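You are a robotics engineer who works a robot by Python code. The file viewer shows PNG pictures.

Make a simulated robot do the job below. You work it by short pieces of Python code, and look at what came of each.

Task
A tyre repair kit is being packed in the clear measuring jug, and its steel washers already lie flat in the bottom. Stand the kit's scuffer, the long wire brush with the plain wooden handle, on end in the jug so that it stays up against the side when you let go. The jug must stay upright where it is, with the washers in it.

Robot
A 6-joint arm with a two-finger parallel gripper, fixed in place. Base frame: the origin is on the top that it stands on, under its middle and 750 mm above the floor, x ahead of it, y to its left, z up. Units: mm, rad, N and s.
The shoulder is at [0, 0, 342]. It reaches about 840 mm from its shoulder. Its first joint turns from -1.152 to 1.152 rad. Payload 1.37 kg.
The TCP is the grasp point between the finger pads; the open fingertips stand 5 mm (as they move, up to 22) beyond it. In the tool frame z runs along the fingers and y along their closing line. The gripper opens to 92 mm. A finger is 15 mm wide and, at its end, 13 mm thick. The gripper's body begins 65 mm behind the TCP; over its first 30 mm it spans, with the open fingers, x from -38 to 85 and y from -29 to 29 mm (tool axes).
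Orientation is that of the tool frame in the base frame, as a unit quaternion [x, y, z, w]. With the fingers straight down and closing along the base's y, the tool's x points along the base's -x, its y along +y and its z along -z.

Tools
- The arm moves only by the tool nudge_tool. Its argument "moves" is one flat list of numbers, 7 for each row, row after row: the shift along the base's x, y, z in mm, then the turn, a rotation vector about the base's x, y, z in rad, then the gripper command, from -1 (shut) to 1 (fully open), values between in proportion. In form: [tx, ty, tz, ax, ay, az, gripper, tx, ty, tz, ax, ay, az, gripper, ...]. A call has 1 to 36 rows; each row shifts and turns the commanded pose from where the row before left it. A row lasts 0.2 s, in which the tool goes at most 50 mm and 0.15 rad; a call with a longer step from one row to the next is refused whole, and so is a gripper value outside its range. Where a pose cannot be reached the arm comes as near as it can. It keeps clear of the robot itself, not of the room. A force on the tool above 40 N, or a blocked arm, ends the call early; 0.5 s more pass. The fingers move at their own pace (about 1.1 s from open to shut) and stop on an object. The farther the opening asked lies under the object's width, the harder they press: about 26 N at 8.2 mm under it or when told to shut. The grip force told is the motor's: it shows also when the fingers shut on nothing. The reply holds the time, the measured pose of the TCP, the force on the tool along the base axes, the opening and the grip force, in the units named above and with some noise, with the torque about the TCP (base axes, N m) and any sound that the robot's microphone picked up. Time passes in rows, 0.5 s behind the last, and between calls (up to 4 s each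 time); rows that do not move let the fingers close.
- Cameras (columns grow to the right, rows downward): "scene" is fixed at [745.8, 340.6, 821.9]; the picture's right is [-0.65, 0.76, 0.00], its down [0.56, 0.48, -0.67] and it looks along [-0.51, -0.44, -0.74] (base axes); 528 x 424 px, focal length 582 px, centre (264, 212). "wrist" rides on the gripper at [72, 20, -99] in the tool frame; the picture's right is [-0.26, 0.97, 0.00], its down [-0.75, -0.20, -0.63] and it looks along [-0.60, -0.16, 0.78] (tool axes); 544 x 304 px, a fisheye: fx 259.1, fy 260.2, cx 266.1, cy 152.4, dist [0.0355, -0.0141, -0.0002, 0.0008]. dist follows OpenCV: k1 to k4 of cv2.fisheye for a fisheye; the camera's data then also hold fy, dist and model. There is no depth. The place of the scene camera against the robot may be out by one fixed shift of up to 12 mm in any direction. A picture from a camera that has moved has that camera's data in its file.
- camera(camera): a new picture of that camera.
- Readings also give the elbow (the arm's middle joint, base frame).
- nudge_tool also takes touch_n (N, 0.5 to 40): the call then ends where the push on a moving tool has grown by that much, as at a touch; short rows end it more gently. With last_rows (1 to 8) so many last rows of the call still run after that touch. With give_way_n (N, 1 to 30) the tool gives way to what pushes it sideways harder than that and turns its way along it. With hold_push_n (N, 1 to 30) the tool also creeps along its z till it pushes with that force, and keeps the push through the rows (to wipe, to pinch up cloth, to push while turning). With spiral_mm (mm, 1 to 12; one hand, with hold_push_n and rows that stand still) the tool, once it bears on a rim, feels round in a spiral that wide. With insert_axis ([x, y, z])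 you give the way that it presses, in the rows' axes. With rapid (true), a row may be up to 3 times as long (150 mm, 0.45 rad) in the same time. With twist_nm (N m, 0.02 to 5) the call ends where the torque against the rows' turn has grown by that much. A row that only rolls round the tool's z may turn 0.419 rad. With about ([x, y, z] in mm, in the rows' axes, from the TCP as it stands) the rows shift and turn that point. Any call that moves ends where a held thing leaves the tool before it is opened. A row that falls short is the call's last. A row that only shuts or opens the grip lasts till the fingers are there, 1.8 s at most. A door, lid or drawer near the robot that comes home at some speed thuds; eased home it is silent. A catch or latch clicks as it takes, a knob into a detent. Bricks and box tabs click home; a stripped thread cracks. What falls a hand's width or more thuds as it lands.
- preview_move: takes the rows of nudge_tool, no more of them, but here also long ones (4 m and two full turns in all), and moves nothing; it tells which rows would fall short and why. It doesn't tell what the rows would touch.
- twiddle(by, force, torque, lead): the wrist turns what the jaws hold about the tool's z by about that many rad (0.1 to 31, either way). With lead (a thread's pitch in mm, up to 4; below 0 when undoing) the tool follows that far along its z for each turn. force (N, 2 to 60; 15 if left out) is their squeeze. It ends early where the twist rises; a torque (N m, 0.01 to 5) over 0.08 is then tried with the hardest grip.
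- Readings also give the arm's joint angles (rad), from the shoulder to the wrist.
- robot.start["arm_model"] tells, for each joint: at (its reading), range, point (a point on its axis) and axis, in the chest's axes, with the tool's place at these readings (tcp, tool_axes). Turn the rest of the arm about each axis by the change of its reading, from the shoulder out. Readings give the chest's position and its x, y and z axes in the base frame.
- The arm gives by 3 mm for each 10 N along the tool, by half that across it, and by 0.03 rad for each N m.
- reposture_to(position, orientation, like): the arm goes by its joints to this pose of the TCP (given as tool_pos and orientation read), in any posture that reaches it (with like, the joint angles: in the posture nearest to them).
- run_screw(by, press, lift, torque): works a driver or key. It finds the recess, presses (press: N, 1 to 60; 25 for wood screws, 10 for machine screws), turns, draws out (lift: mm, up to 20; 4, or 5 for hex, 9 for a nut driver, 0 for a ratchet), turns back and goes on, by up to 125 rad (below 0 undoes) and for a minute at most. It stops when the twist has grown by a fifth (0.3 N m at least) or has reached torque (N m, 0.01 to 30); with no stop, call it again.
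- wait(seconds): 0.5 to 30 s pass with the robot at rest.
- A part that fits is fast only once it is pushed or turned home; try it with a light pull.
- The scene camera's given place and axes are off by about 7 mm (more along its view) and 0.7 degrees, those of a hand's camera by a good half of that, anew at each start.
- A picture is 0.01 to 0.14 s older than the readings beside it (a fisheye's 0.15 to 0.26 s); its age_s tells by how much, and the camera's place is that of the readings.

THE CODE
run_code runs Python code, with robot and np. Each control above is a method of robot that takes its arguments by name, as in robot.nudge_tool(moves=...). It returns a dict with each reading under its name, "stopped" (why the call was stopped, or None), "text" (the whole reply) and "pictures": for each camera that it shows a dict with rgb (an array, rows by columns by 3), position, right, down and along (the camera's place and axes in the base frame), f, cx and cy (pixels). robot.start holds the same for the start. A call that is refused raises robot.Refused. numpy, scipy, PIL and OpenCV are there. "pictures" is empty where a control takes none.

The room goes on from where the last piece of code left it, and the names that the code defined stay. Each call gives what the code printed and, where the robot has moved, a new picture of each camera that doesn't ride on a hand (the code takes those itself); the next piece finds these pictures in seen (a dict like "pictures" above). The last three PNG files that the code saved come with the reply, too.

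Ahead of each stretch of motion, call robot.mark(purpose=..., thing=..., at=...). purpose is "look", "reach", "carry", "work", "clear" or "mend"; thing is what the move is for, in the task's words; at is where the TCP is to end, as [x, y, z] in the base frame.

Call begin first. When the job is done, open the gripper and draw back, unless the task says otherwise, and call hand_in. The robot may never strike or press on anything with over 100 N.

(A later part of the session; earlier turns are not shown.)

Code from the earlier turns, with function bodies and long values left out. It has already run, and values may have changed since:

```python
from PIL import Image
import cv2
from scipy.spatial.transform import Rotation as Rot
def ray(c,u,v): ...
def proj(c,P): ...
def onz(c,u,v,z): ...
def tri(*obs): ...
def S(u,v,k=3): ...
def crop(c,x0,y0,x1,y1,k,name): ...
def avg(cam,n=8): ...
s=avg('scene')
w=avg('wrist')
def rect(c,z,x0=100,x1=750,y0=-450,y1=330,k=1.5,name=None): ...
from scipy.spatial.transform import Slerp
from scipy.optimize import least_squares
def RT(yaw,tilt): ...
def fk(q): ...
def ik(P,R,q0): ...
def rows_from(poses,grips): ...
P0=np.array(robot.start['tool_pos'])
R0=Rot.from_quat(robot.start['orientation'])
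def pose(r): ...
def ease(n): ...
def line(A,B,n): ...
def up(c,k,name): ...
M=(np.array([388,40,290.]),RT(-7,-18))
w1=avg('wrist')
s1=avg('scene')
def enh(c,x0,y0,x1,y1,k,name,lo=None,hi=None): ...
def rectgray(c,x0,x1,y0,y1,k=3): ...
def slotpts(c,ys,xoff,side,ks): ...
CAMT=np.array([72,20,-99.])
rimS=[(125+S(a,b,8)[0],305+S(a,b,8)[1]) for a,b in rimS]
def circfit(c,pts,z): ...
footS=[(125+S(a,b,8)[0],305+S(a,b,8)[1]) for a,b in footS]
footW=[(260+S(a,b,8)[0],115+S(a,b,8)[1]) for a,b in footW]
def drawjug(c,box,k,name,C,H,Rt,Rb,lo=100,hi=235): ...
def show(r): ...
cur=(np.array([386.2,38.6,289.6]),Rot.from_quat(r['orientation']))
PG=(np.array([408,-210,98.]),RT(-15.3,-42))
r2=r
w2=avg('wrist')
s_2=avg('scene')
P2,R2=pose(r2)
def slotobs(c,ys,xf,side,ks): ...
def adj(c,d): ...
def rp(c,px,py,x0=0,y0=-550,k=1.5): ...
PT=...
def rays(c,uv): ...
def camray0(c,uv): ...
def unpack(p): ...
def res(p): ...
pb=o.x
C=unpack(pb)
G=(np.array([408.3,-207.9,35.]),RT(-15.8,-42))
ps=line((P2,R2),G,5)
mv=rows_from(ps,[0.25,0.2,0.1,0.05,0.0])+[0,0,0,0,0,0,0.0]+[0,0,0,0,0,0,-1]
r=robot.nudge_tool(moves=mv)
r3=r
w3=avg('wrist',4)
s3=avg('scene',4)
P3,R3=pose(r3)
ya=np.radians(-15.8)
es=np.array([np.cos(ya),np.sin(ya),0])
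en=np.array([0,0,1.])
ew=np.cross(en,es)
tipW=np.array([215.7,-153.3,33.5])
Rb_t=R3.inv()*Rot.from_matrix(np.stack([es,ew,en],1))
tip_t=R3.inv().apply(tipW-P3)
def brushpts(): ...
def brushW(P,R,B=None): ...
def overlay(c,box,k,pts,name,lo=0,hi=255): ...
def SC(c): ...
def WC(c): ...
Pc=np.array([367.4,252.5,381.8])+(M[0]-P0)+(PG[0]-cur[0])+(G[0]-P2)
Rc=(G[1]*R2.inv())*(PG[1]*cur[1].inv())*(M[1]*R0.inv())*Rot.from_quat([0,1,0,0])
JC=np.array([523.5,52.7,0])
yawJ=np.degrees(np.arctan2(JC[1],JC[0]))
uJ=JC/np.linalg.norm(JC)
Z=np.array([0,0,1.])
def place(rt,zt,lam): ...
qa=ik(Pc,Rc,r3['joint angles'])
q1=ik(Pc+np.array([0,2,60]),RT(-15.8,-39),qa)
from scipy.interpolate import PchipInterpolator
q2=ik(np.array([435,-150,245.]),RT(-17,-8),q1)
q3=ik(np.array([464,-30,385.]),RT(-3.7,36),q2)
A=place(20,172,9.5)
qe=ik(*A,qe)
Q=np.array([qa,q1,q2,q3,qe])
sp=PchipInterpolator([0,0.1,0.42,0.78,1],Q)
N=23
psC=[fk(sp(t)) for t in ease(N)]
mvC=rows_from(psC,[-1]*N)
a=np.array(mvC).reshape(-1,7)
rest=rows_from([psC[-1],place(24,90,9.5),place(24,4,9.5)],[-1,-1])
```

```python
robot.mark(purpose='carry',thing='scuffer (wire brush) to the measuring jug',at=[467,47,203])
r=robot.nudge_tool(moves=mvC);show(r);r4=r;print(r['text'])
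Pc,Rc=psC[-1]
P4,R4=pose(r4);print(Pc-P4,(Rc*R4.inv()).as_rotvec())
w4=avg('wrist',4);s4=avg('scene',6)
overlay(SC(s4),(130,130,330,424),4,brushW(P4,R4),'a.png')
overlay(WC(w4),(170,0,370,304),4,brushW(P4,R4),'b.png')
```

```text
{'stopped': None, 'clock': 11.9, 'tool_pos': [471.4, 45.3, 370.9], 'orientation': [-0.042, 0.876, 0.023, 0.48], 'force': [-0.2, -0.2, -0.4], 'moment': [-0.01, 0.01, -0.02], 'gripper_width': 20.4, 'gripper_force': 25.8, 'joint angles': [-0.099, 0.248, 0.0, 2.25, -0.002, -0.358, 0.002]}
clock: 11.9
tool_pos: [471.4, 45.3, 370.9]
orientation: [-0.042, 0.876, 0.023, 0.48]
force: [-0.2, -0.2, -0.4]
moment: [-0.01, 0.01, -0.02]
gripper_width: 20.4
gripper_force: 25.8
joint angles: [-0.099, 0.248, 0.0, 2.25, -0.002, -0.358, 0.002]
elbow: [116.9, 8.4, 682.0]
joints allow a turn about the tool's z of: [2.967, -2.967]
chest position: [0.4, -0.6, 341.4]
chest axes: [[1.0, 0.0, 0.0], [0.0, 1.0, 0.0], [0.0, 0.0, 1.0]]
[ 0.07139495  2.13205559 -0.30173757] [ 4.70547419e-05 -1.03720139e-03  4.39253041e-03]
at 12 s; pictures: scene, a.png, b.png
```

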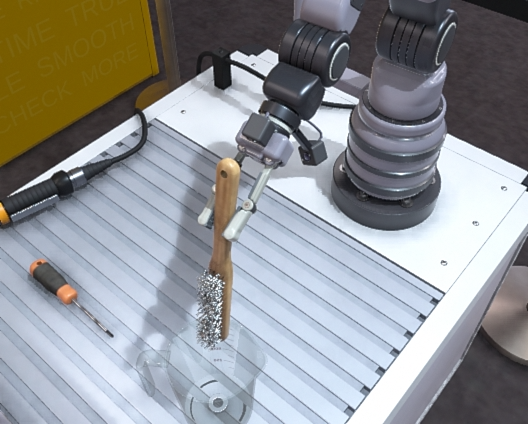

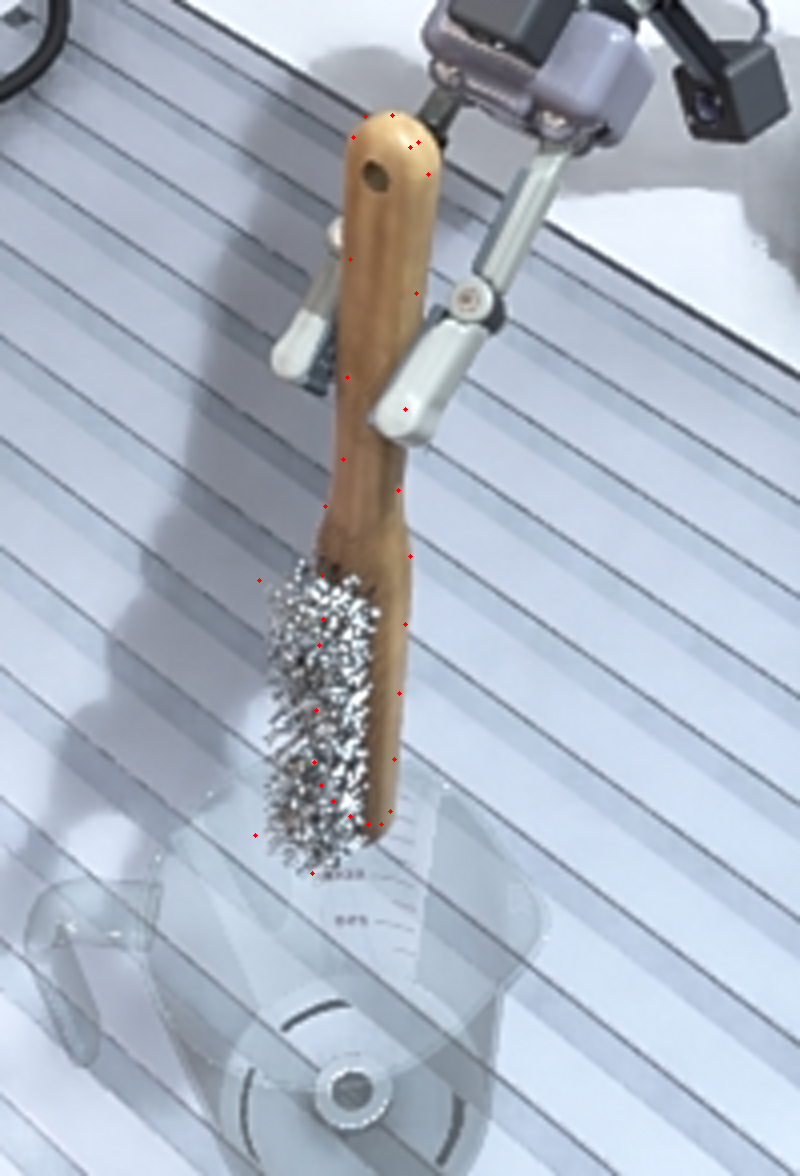

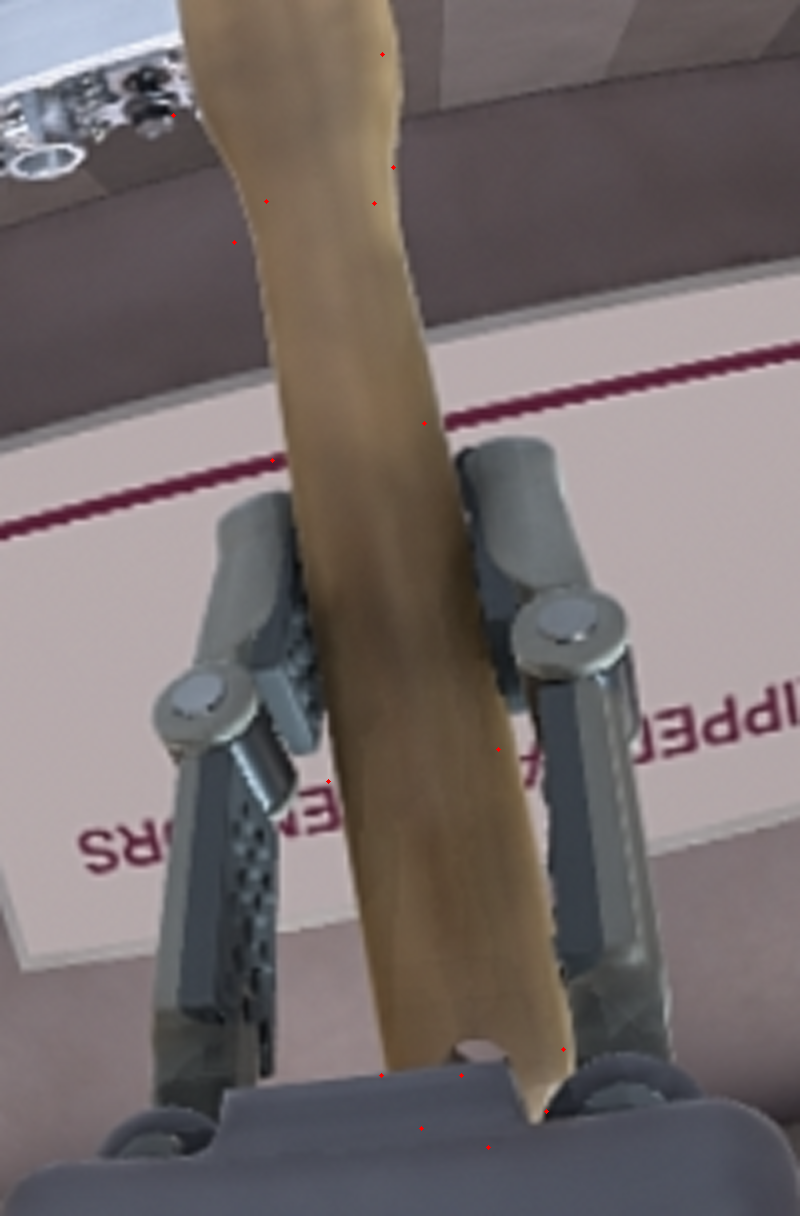

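```python
for c,(P,R) in ((w,(P0,R0)),(w2,(P2,R2)),(w3,(P3,R3)),(w4,(P4,R4))):
    Rm=np.stack([c['right'],c['down'],c['along']],1)
    print(R.inv().apply(c['position']-P).round(1), (R.inv()*Rot.from_matrix(Rm)).as_rotvec().round(4))
print(fk(r4['joint angles'])[0],P4,fk(r3['joint angles'])[0],P3,fk(r2['joint angles'])[0],P2)
rr=robot.camera(camera='wrist');print(rr['text'],rr['pictures']['wrist']['position'],w4['position'])
Rct=R0.inv()*Rot.from_matrix(np.stack([w['right'],w['down'],w['along']],1))
def tcp_from(c):
    R=Rot.from_matrix(np.stack([c['right'],c['down'],c['along']],1))*Rct.inv()
    return c['position']-R.apply(CAMT),R
for c in (w,w1,w2,w3,w4):print(tcp_from(c)[0].round(1))
P4c,R4c=tcp_from(w4)
B=np.vstack([brushpts()[:28],[(256,0,-8)]])
overlay(SC(s4),(185,145,285,365),6,np.vstack([brushW(P4c,R4c,B)]),'a.png')
crop(s4,180,280,260,370,12,'b.png');
```

```text
[ 74.1  19.5 -98.6] [-0.4751 -0.6165  1.7568]
[ 71.1  19.1 -99.2] [-0.4713 -0.6172  1.7562]
[ 74.6  18.4 -99.4] [-0.4723 -0.6175  1.7577]
[ 72.1  21.  -97.8] [-0.4725 -0.613   1.7565]
[471.98202661  47.04189718 370.45150025] [471.4  45.3 370.9] [ 408.19814193 -208.20523313   33.30187797] [ 409.3 -208.1   33. ] [ 409.04841947 -208.94758334   98.12446509] [ 409.3 -207.6   99. ]
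taken [348.7  54.6 362.8] [348.7  54.6 362.8]
[366.1 252.4 381.9]
[385.1  38.4 289.9]
[ 409.6 -208.9   98.6]
[ 407.  -209.4   35.1]
[472.3  46.5 369.8]
at 12 s; pictures: a.png, b.png
```

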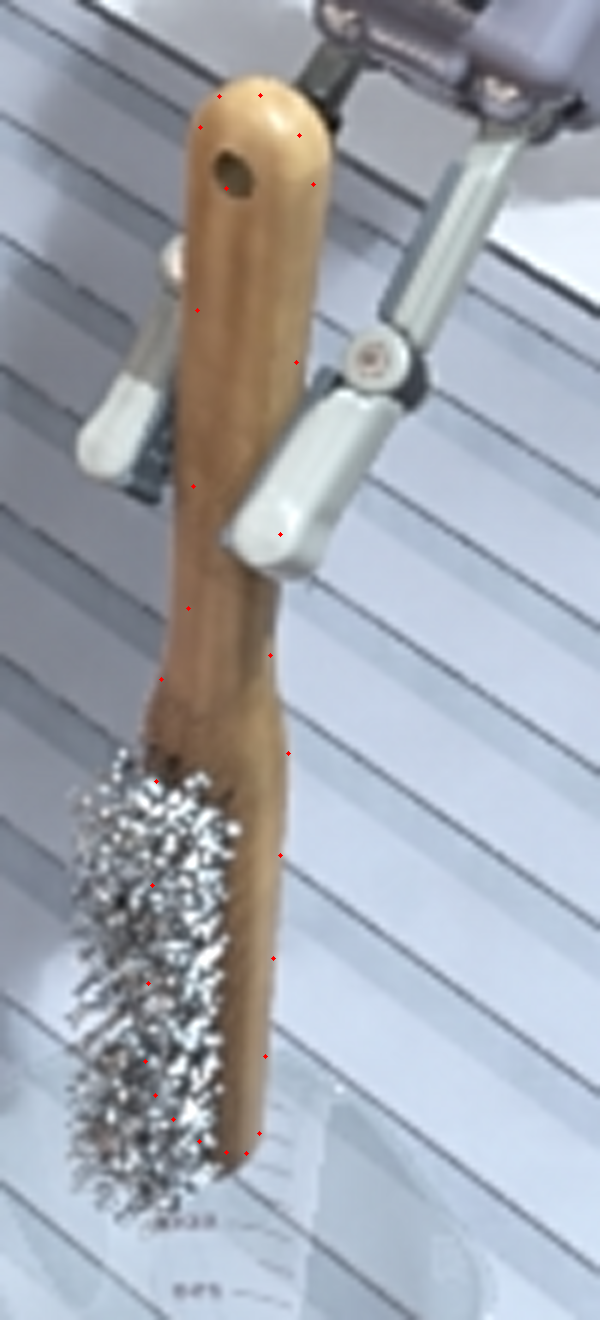

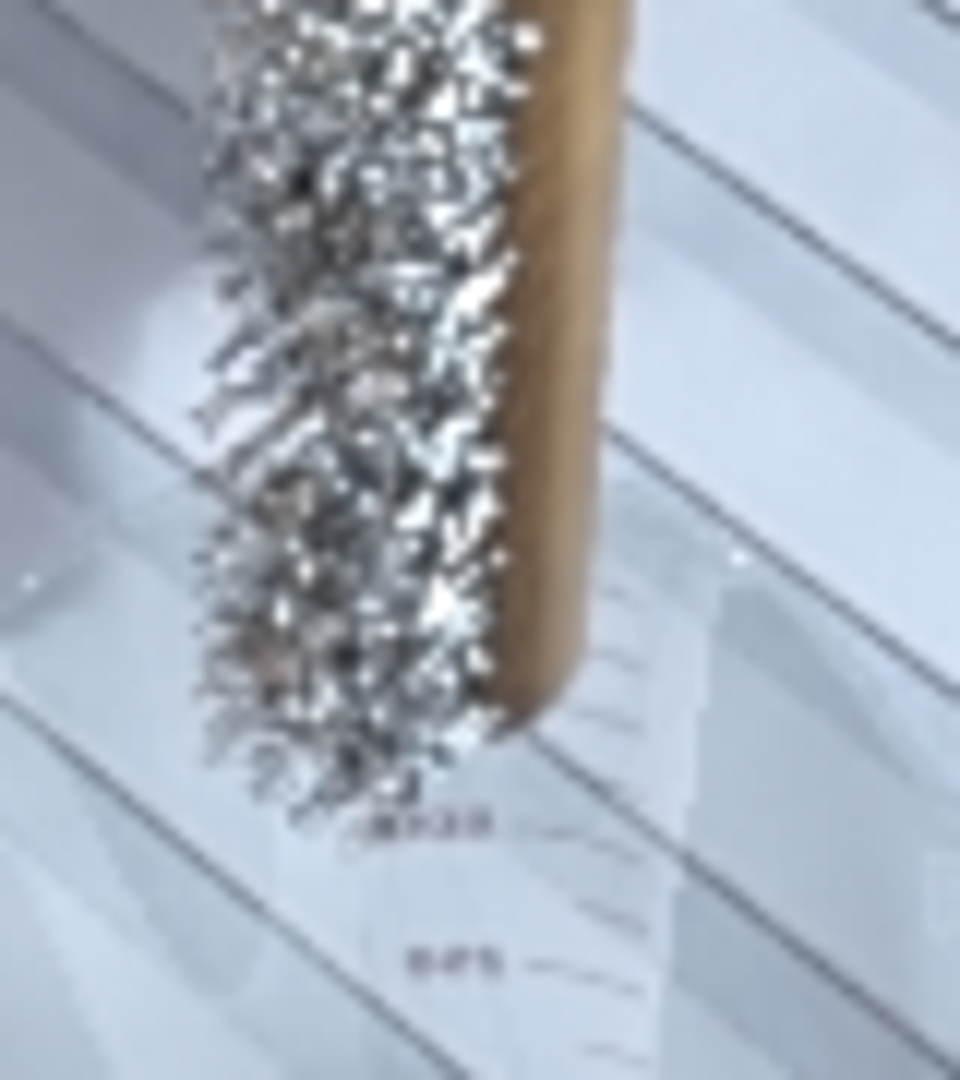

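```python
from scipy.ndimage import map_coordinates
Pg=np.array([408.1,-208.7,33.6]);Rg=Slerp([0,1],Rot.concatenate([R3,(G[1]*R2.inv())*(PG[1]*cur[1].inv())*(M[1]*R0.inv())*Rot.from_quat([0,1,0,0])]))(0.5)
Rbw=Rot.from_matrix(np.stack([es,ew,en],1))
Rb_t=Rg.inv()*Rbw;tip_t=Rg.inv().apply(tipW-Pg);print(tip_t)
P4b=np.array([471.7,47.0,370.5]);R4b=Slerp([0,1],Rot.concatenate([R4,Rc]))(0.6)
views={k:(C[k],tipW,Rbw) for k in ('s','w','w1','w2')}
views['s4']=(SC(s4),P4b+R4b.apply(tip_t),R4b*Rb_t)
def edges(c,O,Rb,s_):
    cp=Rb.inv().apply(c['position']-O);v=cp[1:]/np.linalg.norm(cp[1:]);t=np.array([v[1],-v[0]])
    if t[0]<0:t=-t
    ts=np.arange(-26,26,0.1);prof=0
    for ds in (-3,0,3):
        pts=O+Rb.apply(np.c_[np.full_like(ts,s_+ds),ts*t[0],ts*t[1]]);uv=proj(c,pts)
        f=c['rgb'].astype(float);prof=prof+map_coordinates(f[...,0]-f[...,2],[uv[:,1],uv[:,0]],order=1,cval=-20)/3
    out=[]
    for sg in(-1,1):
        p=prof if sg>0 else prof[::-1];tt=ts if sg>0 else ts[::-1]
        idx=np.where(p>15)[0]
        if not len(idx): out.append(np.nan);continue
        j=idx.max();hi=p[max(j-20,0)];lo=p[min(j+25,len(p)-1)];th=(hi+lo)/2
        j=np.where(p>th)[0].max();out.append(tt[j])
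    return t,out
for s_ in (20,50,90,120,150,165,230,250):
    print(s_,{k:(lambda e:(round(float(np.degrees(np.arctan2(e[0][1],e[0][0])))),round(float(np.mean(e[1])),1),round(float(e[1][1]),1),round(float(e[1][1]-e[1][0]),1)))(edges(*v,s_)) for k,v in views.items()})
# underside of the hole from s4
c,O,Rb=views['s4'];p,d=ray(c,185+S(233,175,6)[0],145+S(233,175,6)[1]);p=Rb.inv().apply(p-O);d=Rb.inv().apply(d)
print('hole underside',p+d*(0-p[1])/d[1],'top',Rbw.inv().apply(np.array([462.2,-222.1,42.2])-tipW))
```

```text
[148.67402086   0.82436724 134.098046  ]
20 {'s': (-38, 2.1, 15.7, 27.2), 'w': (-44, 2.1, 15.0, 25.8), 'w1': (-33, 1.6, 15.9, 28.6), 'w2': (-6, nan, nan, nan), 's4': (35, 7.3, 11.9, 9.2)}
50 {'s': (-38, 2.2, 16.2, 28.0), 'w': (-44, 2.3, 15.9, 27.2), 'w1': (-33, 1.7, 16.0, 28.6), 'w2': (-6, nan, nan, nan), 's4': (35, 6.8, 11.8, 10.0)}
90 {'s': (-38, 2.2, 16.2, 28.0), 'w': (-44, 1.9, 15.5, 27.3), 'w1': (-33, 1.7, 16.1, 28.9), 'w2': (-6, 0.2, 15.1, 29.9), 's4': (35, 6.9, 11.8, 9.9)}
120 {'s': (-38, 1.9, 15.4, 27.0), 'w': (-44, 1.7, 14.9, 26.5), 'w1': (-33, 1.6, 15.5, 27.8), 'w2': (-6, 0.3, 15.0, 29.5), 's4': (35, -2.0, 11.2, 26.5)}
150 {'s': (-38, 1.6, 11.4, 19.6), 'w': (-44, 1.1, 10.8, 19.5), 'w1': (-33, 0.8, 10.4, 19.3), 'w2': (-6, 0.3, 9.7, 18.9), 's4': (35, -2.4, 7.1, 19.1)}
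165 {'s': (-38, 1.5, 11.5, 20.0), 'w': (-44, 1.0, 11.2, 20.4), 'w1': (-33, 0.8, 10.5, 19.5), 'w2': (-6, 0.3, 9.8, 19.0), 's4': (35, -4.8, 2.4, 14.4)}
230 {'s': (-38, 0.4, 11.6, 22.5), 'w': (-44, -0.5, 10.8, 22.6), 'w1': (-33, -3.4, 4.0, 14.8), 'w2': (-6, 0.2, 11.3, 22.2), 's4': (35, -1.6, 9.9, 23.0)}
250 {'s': (-38, -0.3, 11.1, 22.9), 'w': (-44, -1.4, 10.0, 22.9), 'w1': (-33, -9.1, -6.1, 6.1), 'w2': (-6, 0.2, 11.8, 23.3), 's4': (35, -0.8, 10.8, 23.2)}
hole underside [257.48376006   0.          -8.36367827] top [255.9196164    0.91648294   8.7       ]
at 12 s; pictures: none, as the robot has not moved
```

```python
def setpose(c,P,R):
    c=dict(c);c['position']=P+R.apply(CAMT);c['right'],c['down'],c['along']=(R*Rct).as_matrix().T;return c
Rs=Rot.from_quat([0,1,0,0])
Rct=Rot.concatenate([R.inv()*Rot.from_matrix(np.stack([c['right'],c['down'],c['along']],1)) for c,R in ((w,Rs),(w2,R2),(w3,Rg),(w4,R4b))]).mean()
q_1=[-0.07, 0.545, 0.0, 1.728, 0.066, 1.178, 0.159];print(fk(q_1)[0])
R1c=(M[1]*R0.inv())*Rs
cams={'s':s,'w':setpose(w,np.array([367.4,252.5,381.8]),Rs),'w1':setpose(w1,(np.array([387.2,39.6,289.5])+fk(q_1)[0])/2,R1c),'w2':setpose(w2,np.array([409,-208.9,98.1]),Rot.concatenate([R2,fk(r2['joint angles'])[1]]).mean())}
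P2,R2=np.array([409,-208.9,98.1]),Rot.concatenate([R2,fk(r2['joint angles'])[1]]).mean();w2o=w2;w2=cams['w2']
def res2(p):
    o=list(res(p));c=adj(s,p[:6])
    X=P4b+R4b.apply(Rg.inv().apply(np.array([462.3,-222.6,25.3])-Pg))
    o+=list((proj(c,X)-np.array([185+S(233,175,6)[0],145+S(233,175,6)[1]]))/1.2)
    return np.array(o)
o=least_squares(res2,pb,loss='soft_l1');pb2=o.x;print(pb2.round(1),o.fun[-2:]);C2=unpack(pb2)
for n,ob in PT.items():print(n,tri(*[(C2[k],u,v) for k,u,v in ob]))
print(circfit(C2['s'],footS,0),circfit(C2['w1'],footW,0))
for z in (138,142,146): print(z,circfit(C2['s'],rimS,z))
sj=dict(C2['s']);sj['rgb']=s1['rgb']
drawjug(C2['w1'],(260,115,400,265),8,'a.png',(524,52.7),143,60.5,48.5,110,215)
drawjug(C2['w'],(135,85,235,195),10,'b.png',(524,52.7),143,60.5,48.5,120,215)
sj['rgb']=s_2['rgb'];drawjug(sj,(155,305,275,424),10,'c.png',(524,52.7),143,60.5,48.5,150,235)
```

```text
[385.93631989  38.92781266 289.59756307]
[-2.800e+00  3.700e+00  2.000e-01 -5.000e+00 -4.600e+00  2.600e+00
 -2.200e+00 -2.900e+00 -1.900e+00 -3.600e+00  5.200e+00 -1.000e-01
  1.546e+02  4.090e+01  1.250e+01  2.099e+02  1.390e+01  0.000e+00
  8.000e-01  1.000e-01 -1.400e+00  2.000e-01 -4.000e-01 -1.000e-01
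 -2.000e-01  2.000e-01  3.000e-01 -0.000e+00  3.000e-01  0.000e+00
 -7.000e-01 -8.000e-01  5.000e-01  0.000e+00  0.000e+00] [0.39970841 0.56559887]
hole (array([ 462.7, -222.6,   41.9]), [0.5, 0.5, 0.4])
washer (array([523.4,  52.9,  10.6]), [0.4, 0.3, 0.4])
sd (array([ 550.9, -149.7,    8.6]), [0.6, 0.3, 0.5, 0.2])
screw (array([  80.6, -476.6,    1.2]), [0.4, 0.4, 0.0])
(array([523.8,  52.6,  39.3]), np.float64(0.23)) (array([525.7,  52.5,  39.3]), np.float64(0.4))
138 (array([519.5,  51.6,  61. ]), np.float64(0.26))
142 (array([520.9,  53.3,  60.7]), np.float64(0.26))
146 (array([522.3,  55. ,  60.3]), np.float64(0.25))
at 12 s; pictures: a.png, b.png, c.png
```

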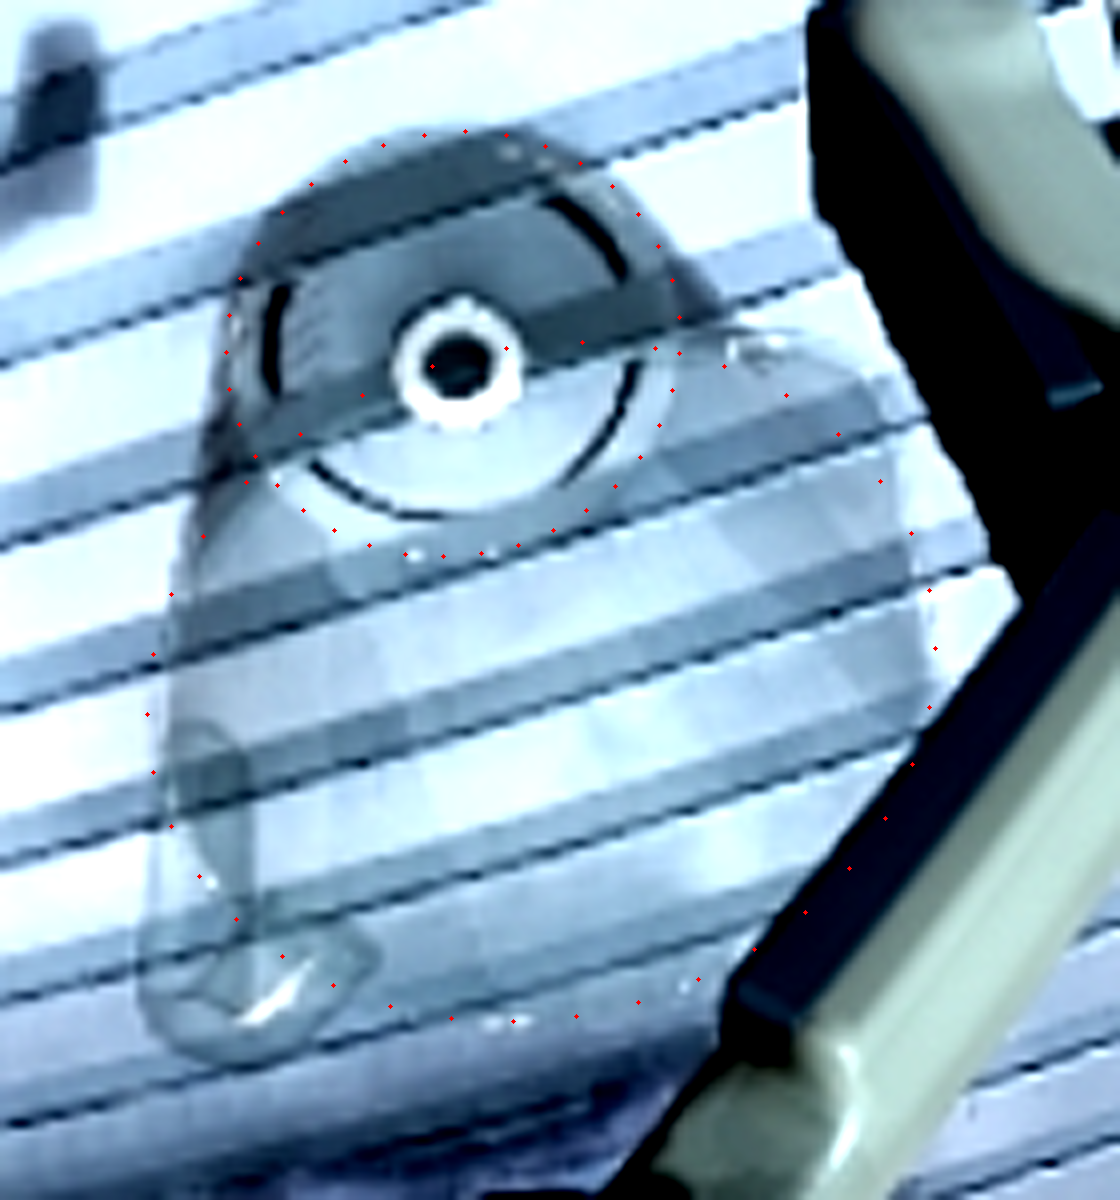

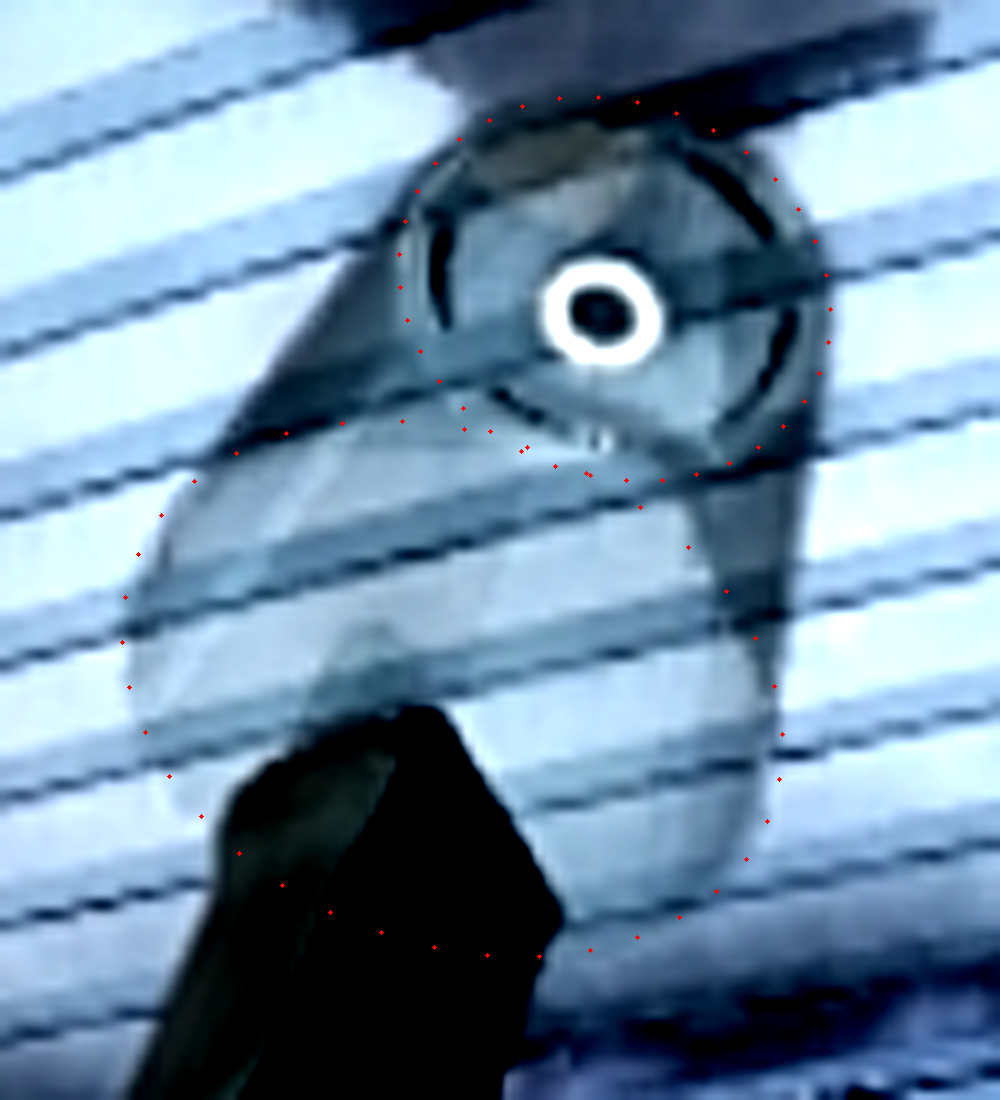

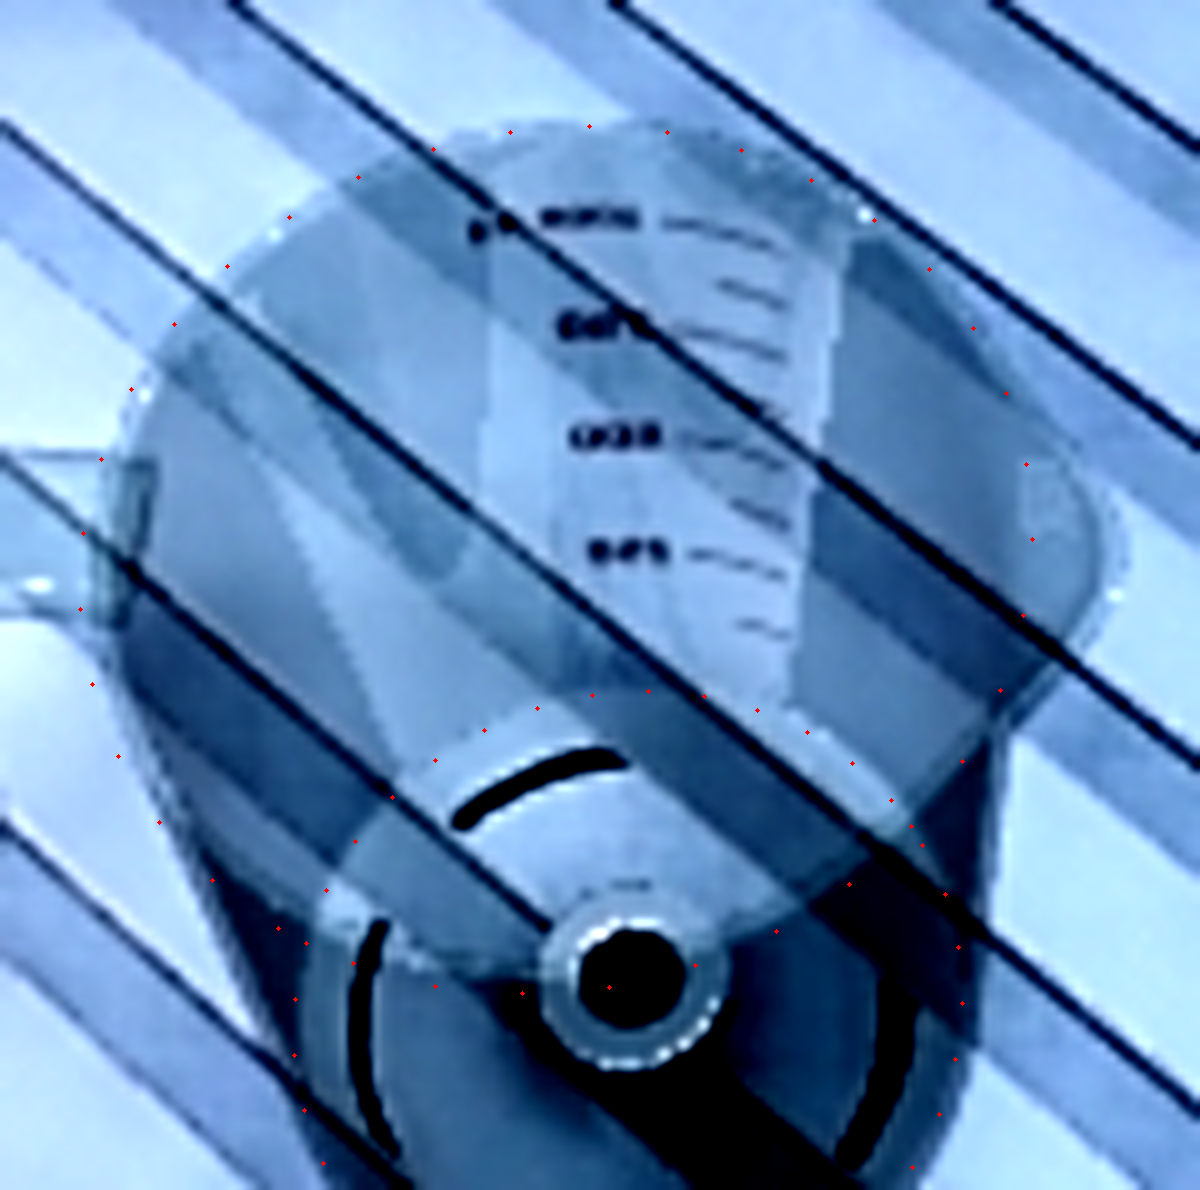

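```python
pb=pb2
JC=np.array([523.5,52.9,0]);yawP=10.0;uP=np.array([np.cos(np.radians(yawP)),np.sin(np.radians(yawP)),0])
def place(rt,zt,lam):
    sdir=np.cos(np.radians(lam))*Z-np.sin(np.radians(lam))*uP
    ndir=-np.cos(np.radians(lam))*uP-np.sin(np.radians(lam))*Z
    Rb=Rot.from_matrix(np.stack([sdir,np.cross(ndir,sdir),ndir],1))
    R=Rb*Rb_t.inv();T=JC-rt*uP+zt*Z
    return T-R.apply(tip_t),R
D=place(27,13,9.3);print(D[0],(D[1]*RT(yawP,57.3).inv()).as_rotvec())
psD=line((Pc,Rc),D,9)
for p,rr in psD:
    b=brushW(p,rr,np.array([(0,0,-3.3)]+[(s_,0,5) for s_ in range(0,200,2)]));i=np.argmin(abs(b[1:,2]-143))+1
    print(p.round(1),'foot r',np.linalg.norm(b[0,:2]-JC[:2]).round(1),'z',b[0,2].round(),'back at rim r',np.linalg.norm(b[i,:2]-JC[:2]).round(1),ik(p,rr,r4['joint angles']).round(2))
mvD=rows_from(psD,[-1]*9)
pv=robot.preview_move(moves=mvD+[0,0,-12,0,0,0,-1])['text'];print(pv)
if 'every row' in pv:
    robot.mark(purpose='carry',thing='scuffer (wire brush) into the measuring jug',at=[float(v) for v in place(27,4,9.3)[0].round()])
    r=robot.nudge_tool(moves=mvD);show(r);r5=r;Pc,Rc=D
    print(fk(r['joint angles'])[0],Pc,(Rc*pose(r)[1].inv()).as_rotvec())
    s5=avg('scene',6);w5=avg('wrist',3)
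    overlay(SC(s5),(130,230,310,424),6,brushW(Pc,Rc,brushpts()[:28]+[0,0,-3]),'a.png');up(w5,2,'b.png')
```

```text
[465.10882107  41.6697075  210.56722363] [ 0.00046926  0.00044941 -0.00033629]
[471.5  47.4 370.6] foot r 15.9 z 174.0 back at rim r 24.0 [-0.1   0.25 -0.    2.25 -0.   -0.36  0.  ]
[471.1  47.1 361.4] foot r 16.3 z 165.0 back at rim r 24.5 [-0.1   0.27 -0.    2.27 -0.02 -0.4   0.01]
[470.5  46.5 345.8] foot r 17.0 z 149.0 back at rim r 25.2 [-0.09  0.3  -0.    2.29 -0.04 -0.46  0.02]
[469.7  45.8 325.6] foot r 18.0 z 129.0 back at rim r 28.8 [-0.08  0.36  0.    2.31 -0.06 -0.53  0.03]
[468.8  45.  302.5] foot r 19.2 z 106.0 back at rim r 33.9 [-0.08  0.42  0.    2.34 -0.08 -0.62  0.04]
[467.8  44.1 278.6] foot r 20.3 z 82.0 back at rim r 39.0 [-0.07  0.49  0.    2.36 -0.1  -0.71  0.03]
[466.9  43.3 255.6] foot r 21.5 z 59.0 back at rim r 43.7 [-0.06  0.56 -0.    2.37 -0.11 -0.79  0.03]
[466.1  42.6 235.4] foot r 22.5 z 38.0 back at rim r 48.2 [-0.05  0.63 -0.    2.37 -0.12 -0.86  0.02]
[465.5  42.  219.7] foot r 23.3 z 23.0 back at rim r 51.5 [-0.05  0.68 -0.    2.37 -0.13 -0.91  0.02]
[465.1  41.7 210.6] foot r 23.7 z 14.0 back at rim r 53.3 [-0.04  0.71  0.    2.37 -0.14 -0.94  0.01]
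every row is in reach
{'stopped': None, 'clock': 14.0, 'tool_pos': [465.5, 41.7, 210.7], 'orientation': [-0.075, 0.874, 0.04, 0.478], 'force': [0.1, -0.4, -0.8], 'moment': [-0.03, -0.02, -0.01], 'gripper_width': 20.0, 'gripper_force': 25.8, 'joint angles': [-0.047, 0.709, 0.0, 2.37, -0.126, -0.939, 0.007]}
[465.29167581  41.60659211 210.41893504] [465.10882107  41.6697075  210.56722363] [0.00210277 0.00145411 0.0039643 ]
at 14 s; pictures: scene, a.png, b.png
```

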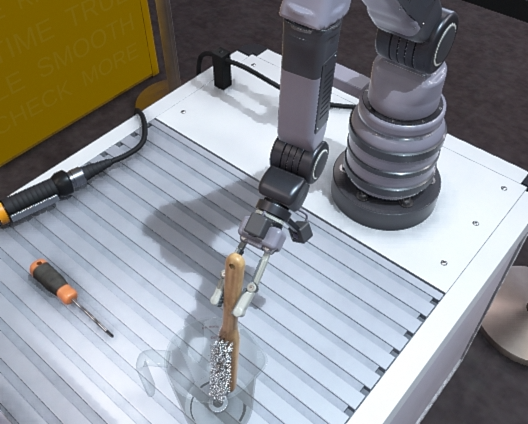

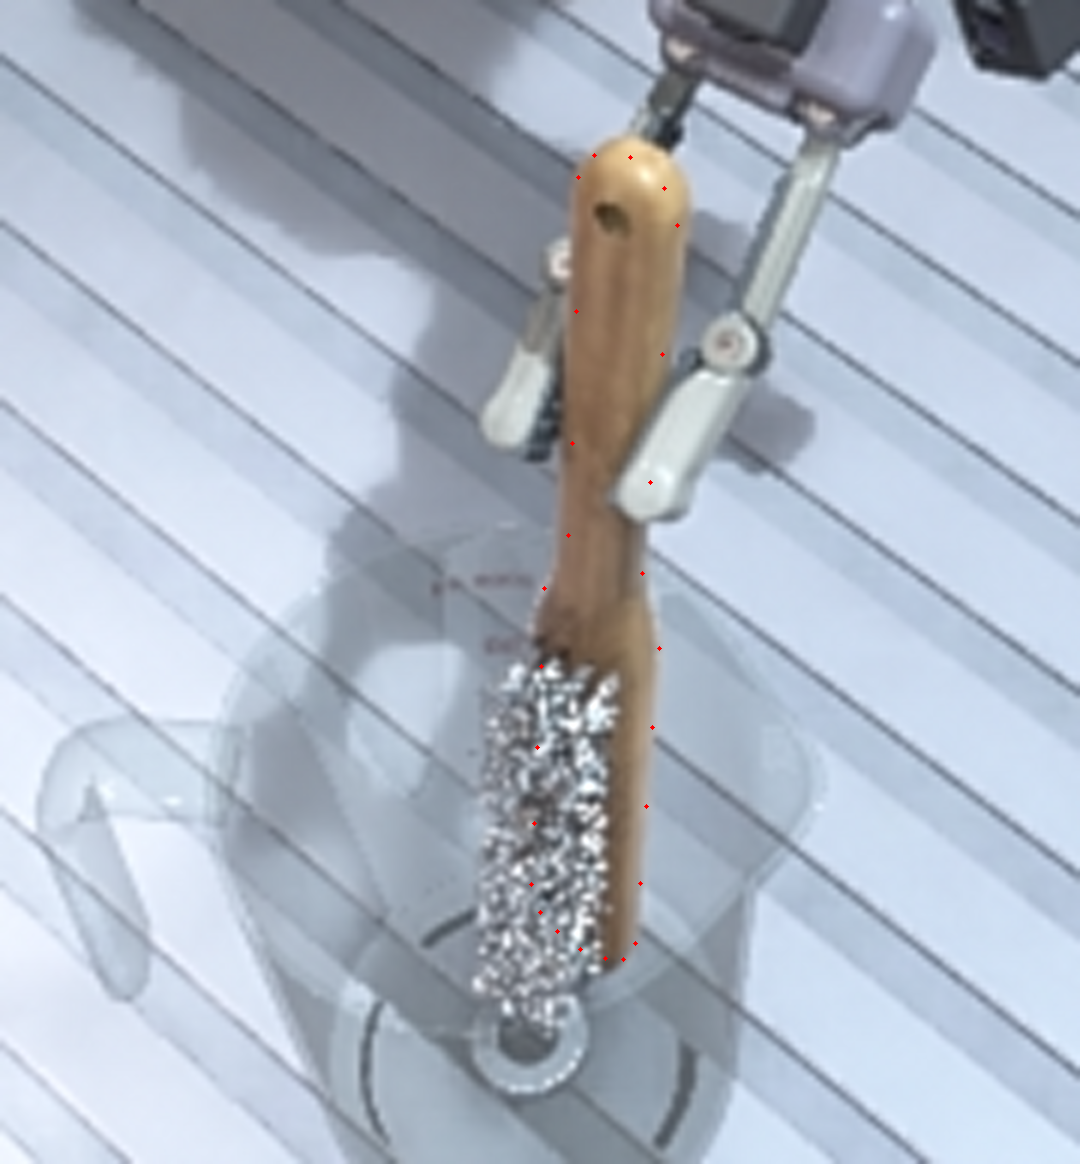

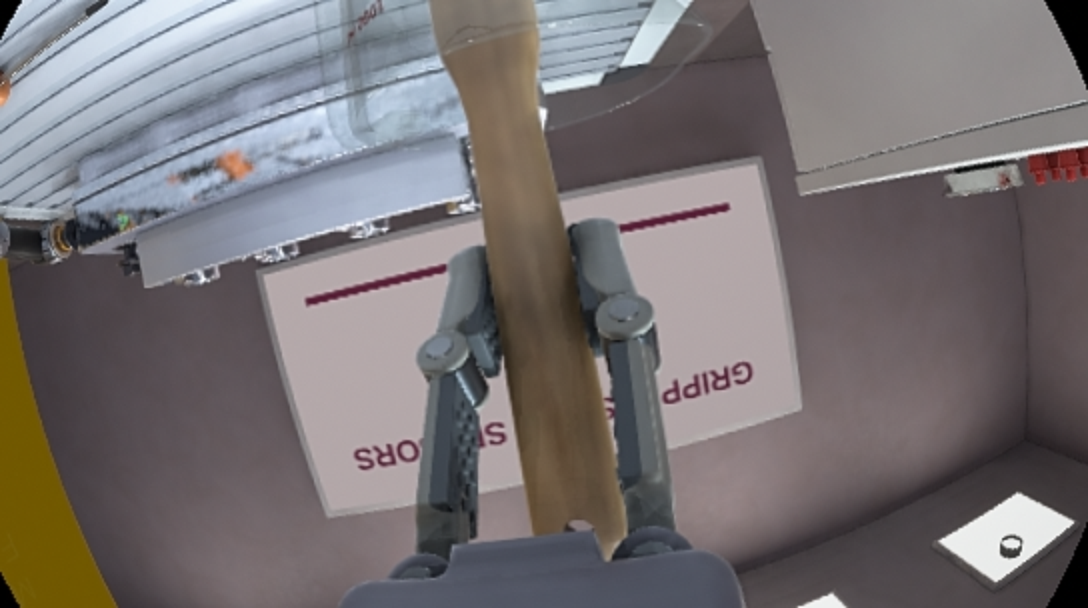

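```python
def surf():
    o=[]
    for s_ in list(np.arange(0.3,16,1.))+list(range(16,128,4)):
        hw=14.7*np.sqrt(max(1-(max(15-s_,0)/15)**2,0));ht=7.7*np.sqrt(max(1-(max(6-s_,0)/6)**2,0))
        for a in np.linspace(0,2*np.pi,40):
            o.append((s_,hw*np.sign(np.cos(a))*abs(np.cos(a))**(2/3.3),-3.3+ht*np.sign(np.sin(a))*abs(np.sin(a))**(2/3.3)))
    return np.array(o)
def outline(c,box,k,pts,name,extra=None):
    im=enh(c,*box,k,None,0,255).copy();uv=((proj(c,pts)+.5-np.array(box[:2]))*k).astype(np.int32)
    cv2.polylines(im,[cv2.convexHull(uv)],True,(255,0,0),1)
    if extra is not None:
        for uv in proj(c,extra): cv2.circle(im,(int((uv[0]+.5-box[0])*k),int((uv[1]+.5-box[1])*k)),2,(0,255,0),-1)
    Image.fromarray(im).save(name)
an=np.radians(np.arange(0,360,10));ring=lambda rr,z,an=an:JC+np.c_[rr*np.cos(an),rr*np.sin(an),z+0*an]
outline(SC(s5),(190,320,260,424),11,brushW(Pc,Rc,surf()),'a.png',ring(14.7,10.6))
wc=WC(setpose(w5,Pc,Rc))
im=enh(w5,140,0,380,100,6,None,40,220).copy()
for uv in proj(wc,ring(59.5,143,np.radians(np.arange(0,360,3)))): cv2.circle(im,(int((uv[0]+.5-140)*6),int((uv[1]+.5)*6)),2,(255,0,0),-1)
Image.fromarray(im).save('b.png')
```

```text
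at 14 s; pictures: a.png, b.png
```

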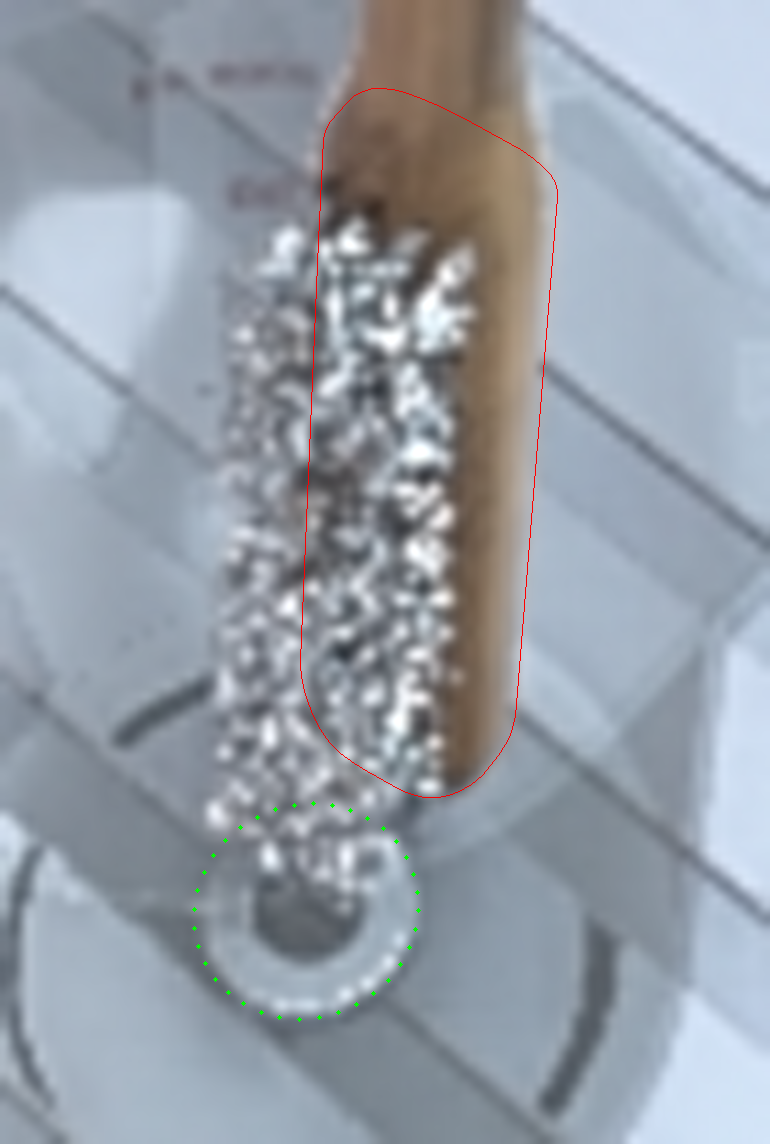

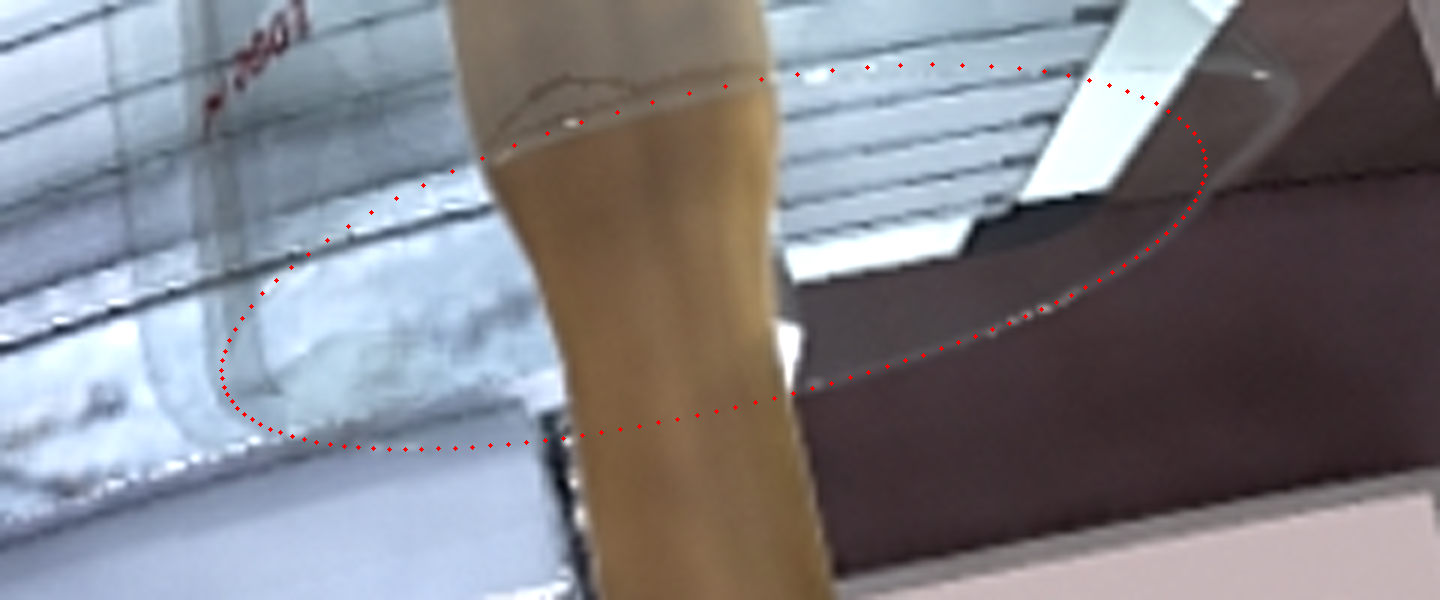

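```python
dxy=-uP*0.6
mv=[dxy[0],dxy[1],-3,0,0,0,-1]+[0,0,-2,0,0,0,-1]+[0,0,-1,0,0,0,-1]*10
robot.mark(purpose='carry',thing='scuffer (wire brush) onto the bottom of the jug',at=[464,42,201])
r=robot.nudge_tool(moves=[float(v) for v in mv],touch_n=2.0);show(r);r6=r;print(r['text'])
P6=fk(r['joint angles'])[0];print(P6,brushW(P6,Rc,np.array([(0,0,-3.3)])))
s6=avg('scene',6);w6=avg('wrist',3)
outline(SC(s6),(190,320,260,424),11,brushW(P6,Rc,surf()),'a.png',ring(14.7,10.6))
wc=WC(setpose(w6,P6,Rc))
im=enh(w6,140,0,380,100,6,None,40,220).copy()
for uv in proj(wc,ring(59.5,143,np.radians(np.arange(0,360,3)))): cv2.circle(im,(int((uv[0]+.5-140)*6),int((uv[1]+.5)*6)),2,(255,0,0),-1)
Image.fromarray(im).save('b.png')
```

```text
{'stopped': "stopped in row 5: the force on the tool changed by as much as was asked; the commanded pose now lies on the row's line, as far along as the tool got", 'clock': 15.5, 'tool_pos': [465.5, 41.8, 203.9], 'orientation': [-0.075, 0.874, 0.04, 0.478], 'force': [0.5, 0.1, -0.4], 'moment': [-0.02, 0.02, -0.01], 'gripper_width': 20.0, 'gripper_force': 25.9, 'joint angles': [-0.049, 0.73, 0.0, 2.368, -0.124, -0.958, 0.003]}
clock: 15.5
tool_pos: [465.5, 41.8, 203.9]
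orientation: [-0.075, 0.874, 0.04, 0.478]
force: [0.5, 0.1, -0.4]
moment: [-0.02, 0.02, -0.01]
gripper_width: 20.0
gripper_force: 25.9
joint angles: [-0.049, 0.73, 0.0, 2.368, -0.124, -0.958, 0.003]
elbow: [262.8, 15.6, 589.9]
joints allow a turn about the tool's z of: [2.967, -2.967]
chest position: [0.4, -0.6, 341.4]
chest axes: [[1.0, 0.0, 0.0], [0.0, 1.0, 0.0], [0.0, 0.0, 1.0]]
stopped in row 5: the force on the tool changed by as much as was asked; the commanded pose now lies on the row's line, as far along as the tool got
[465.15836046  42.48977435 204.13875213] [[500.16687849  49.59707285   7.10482111]]
at 16 s; pictures: scene, a.png, b.png
```

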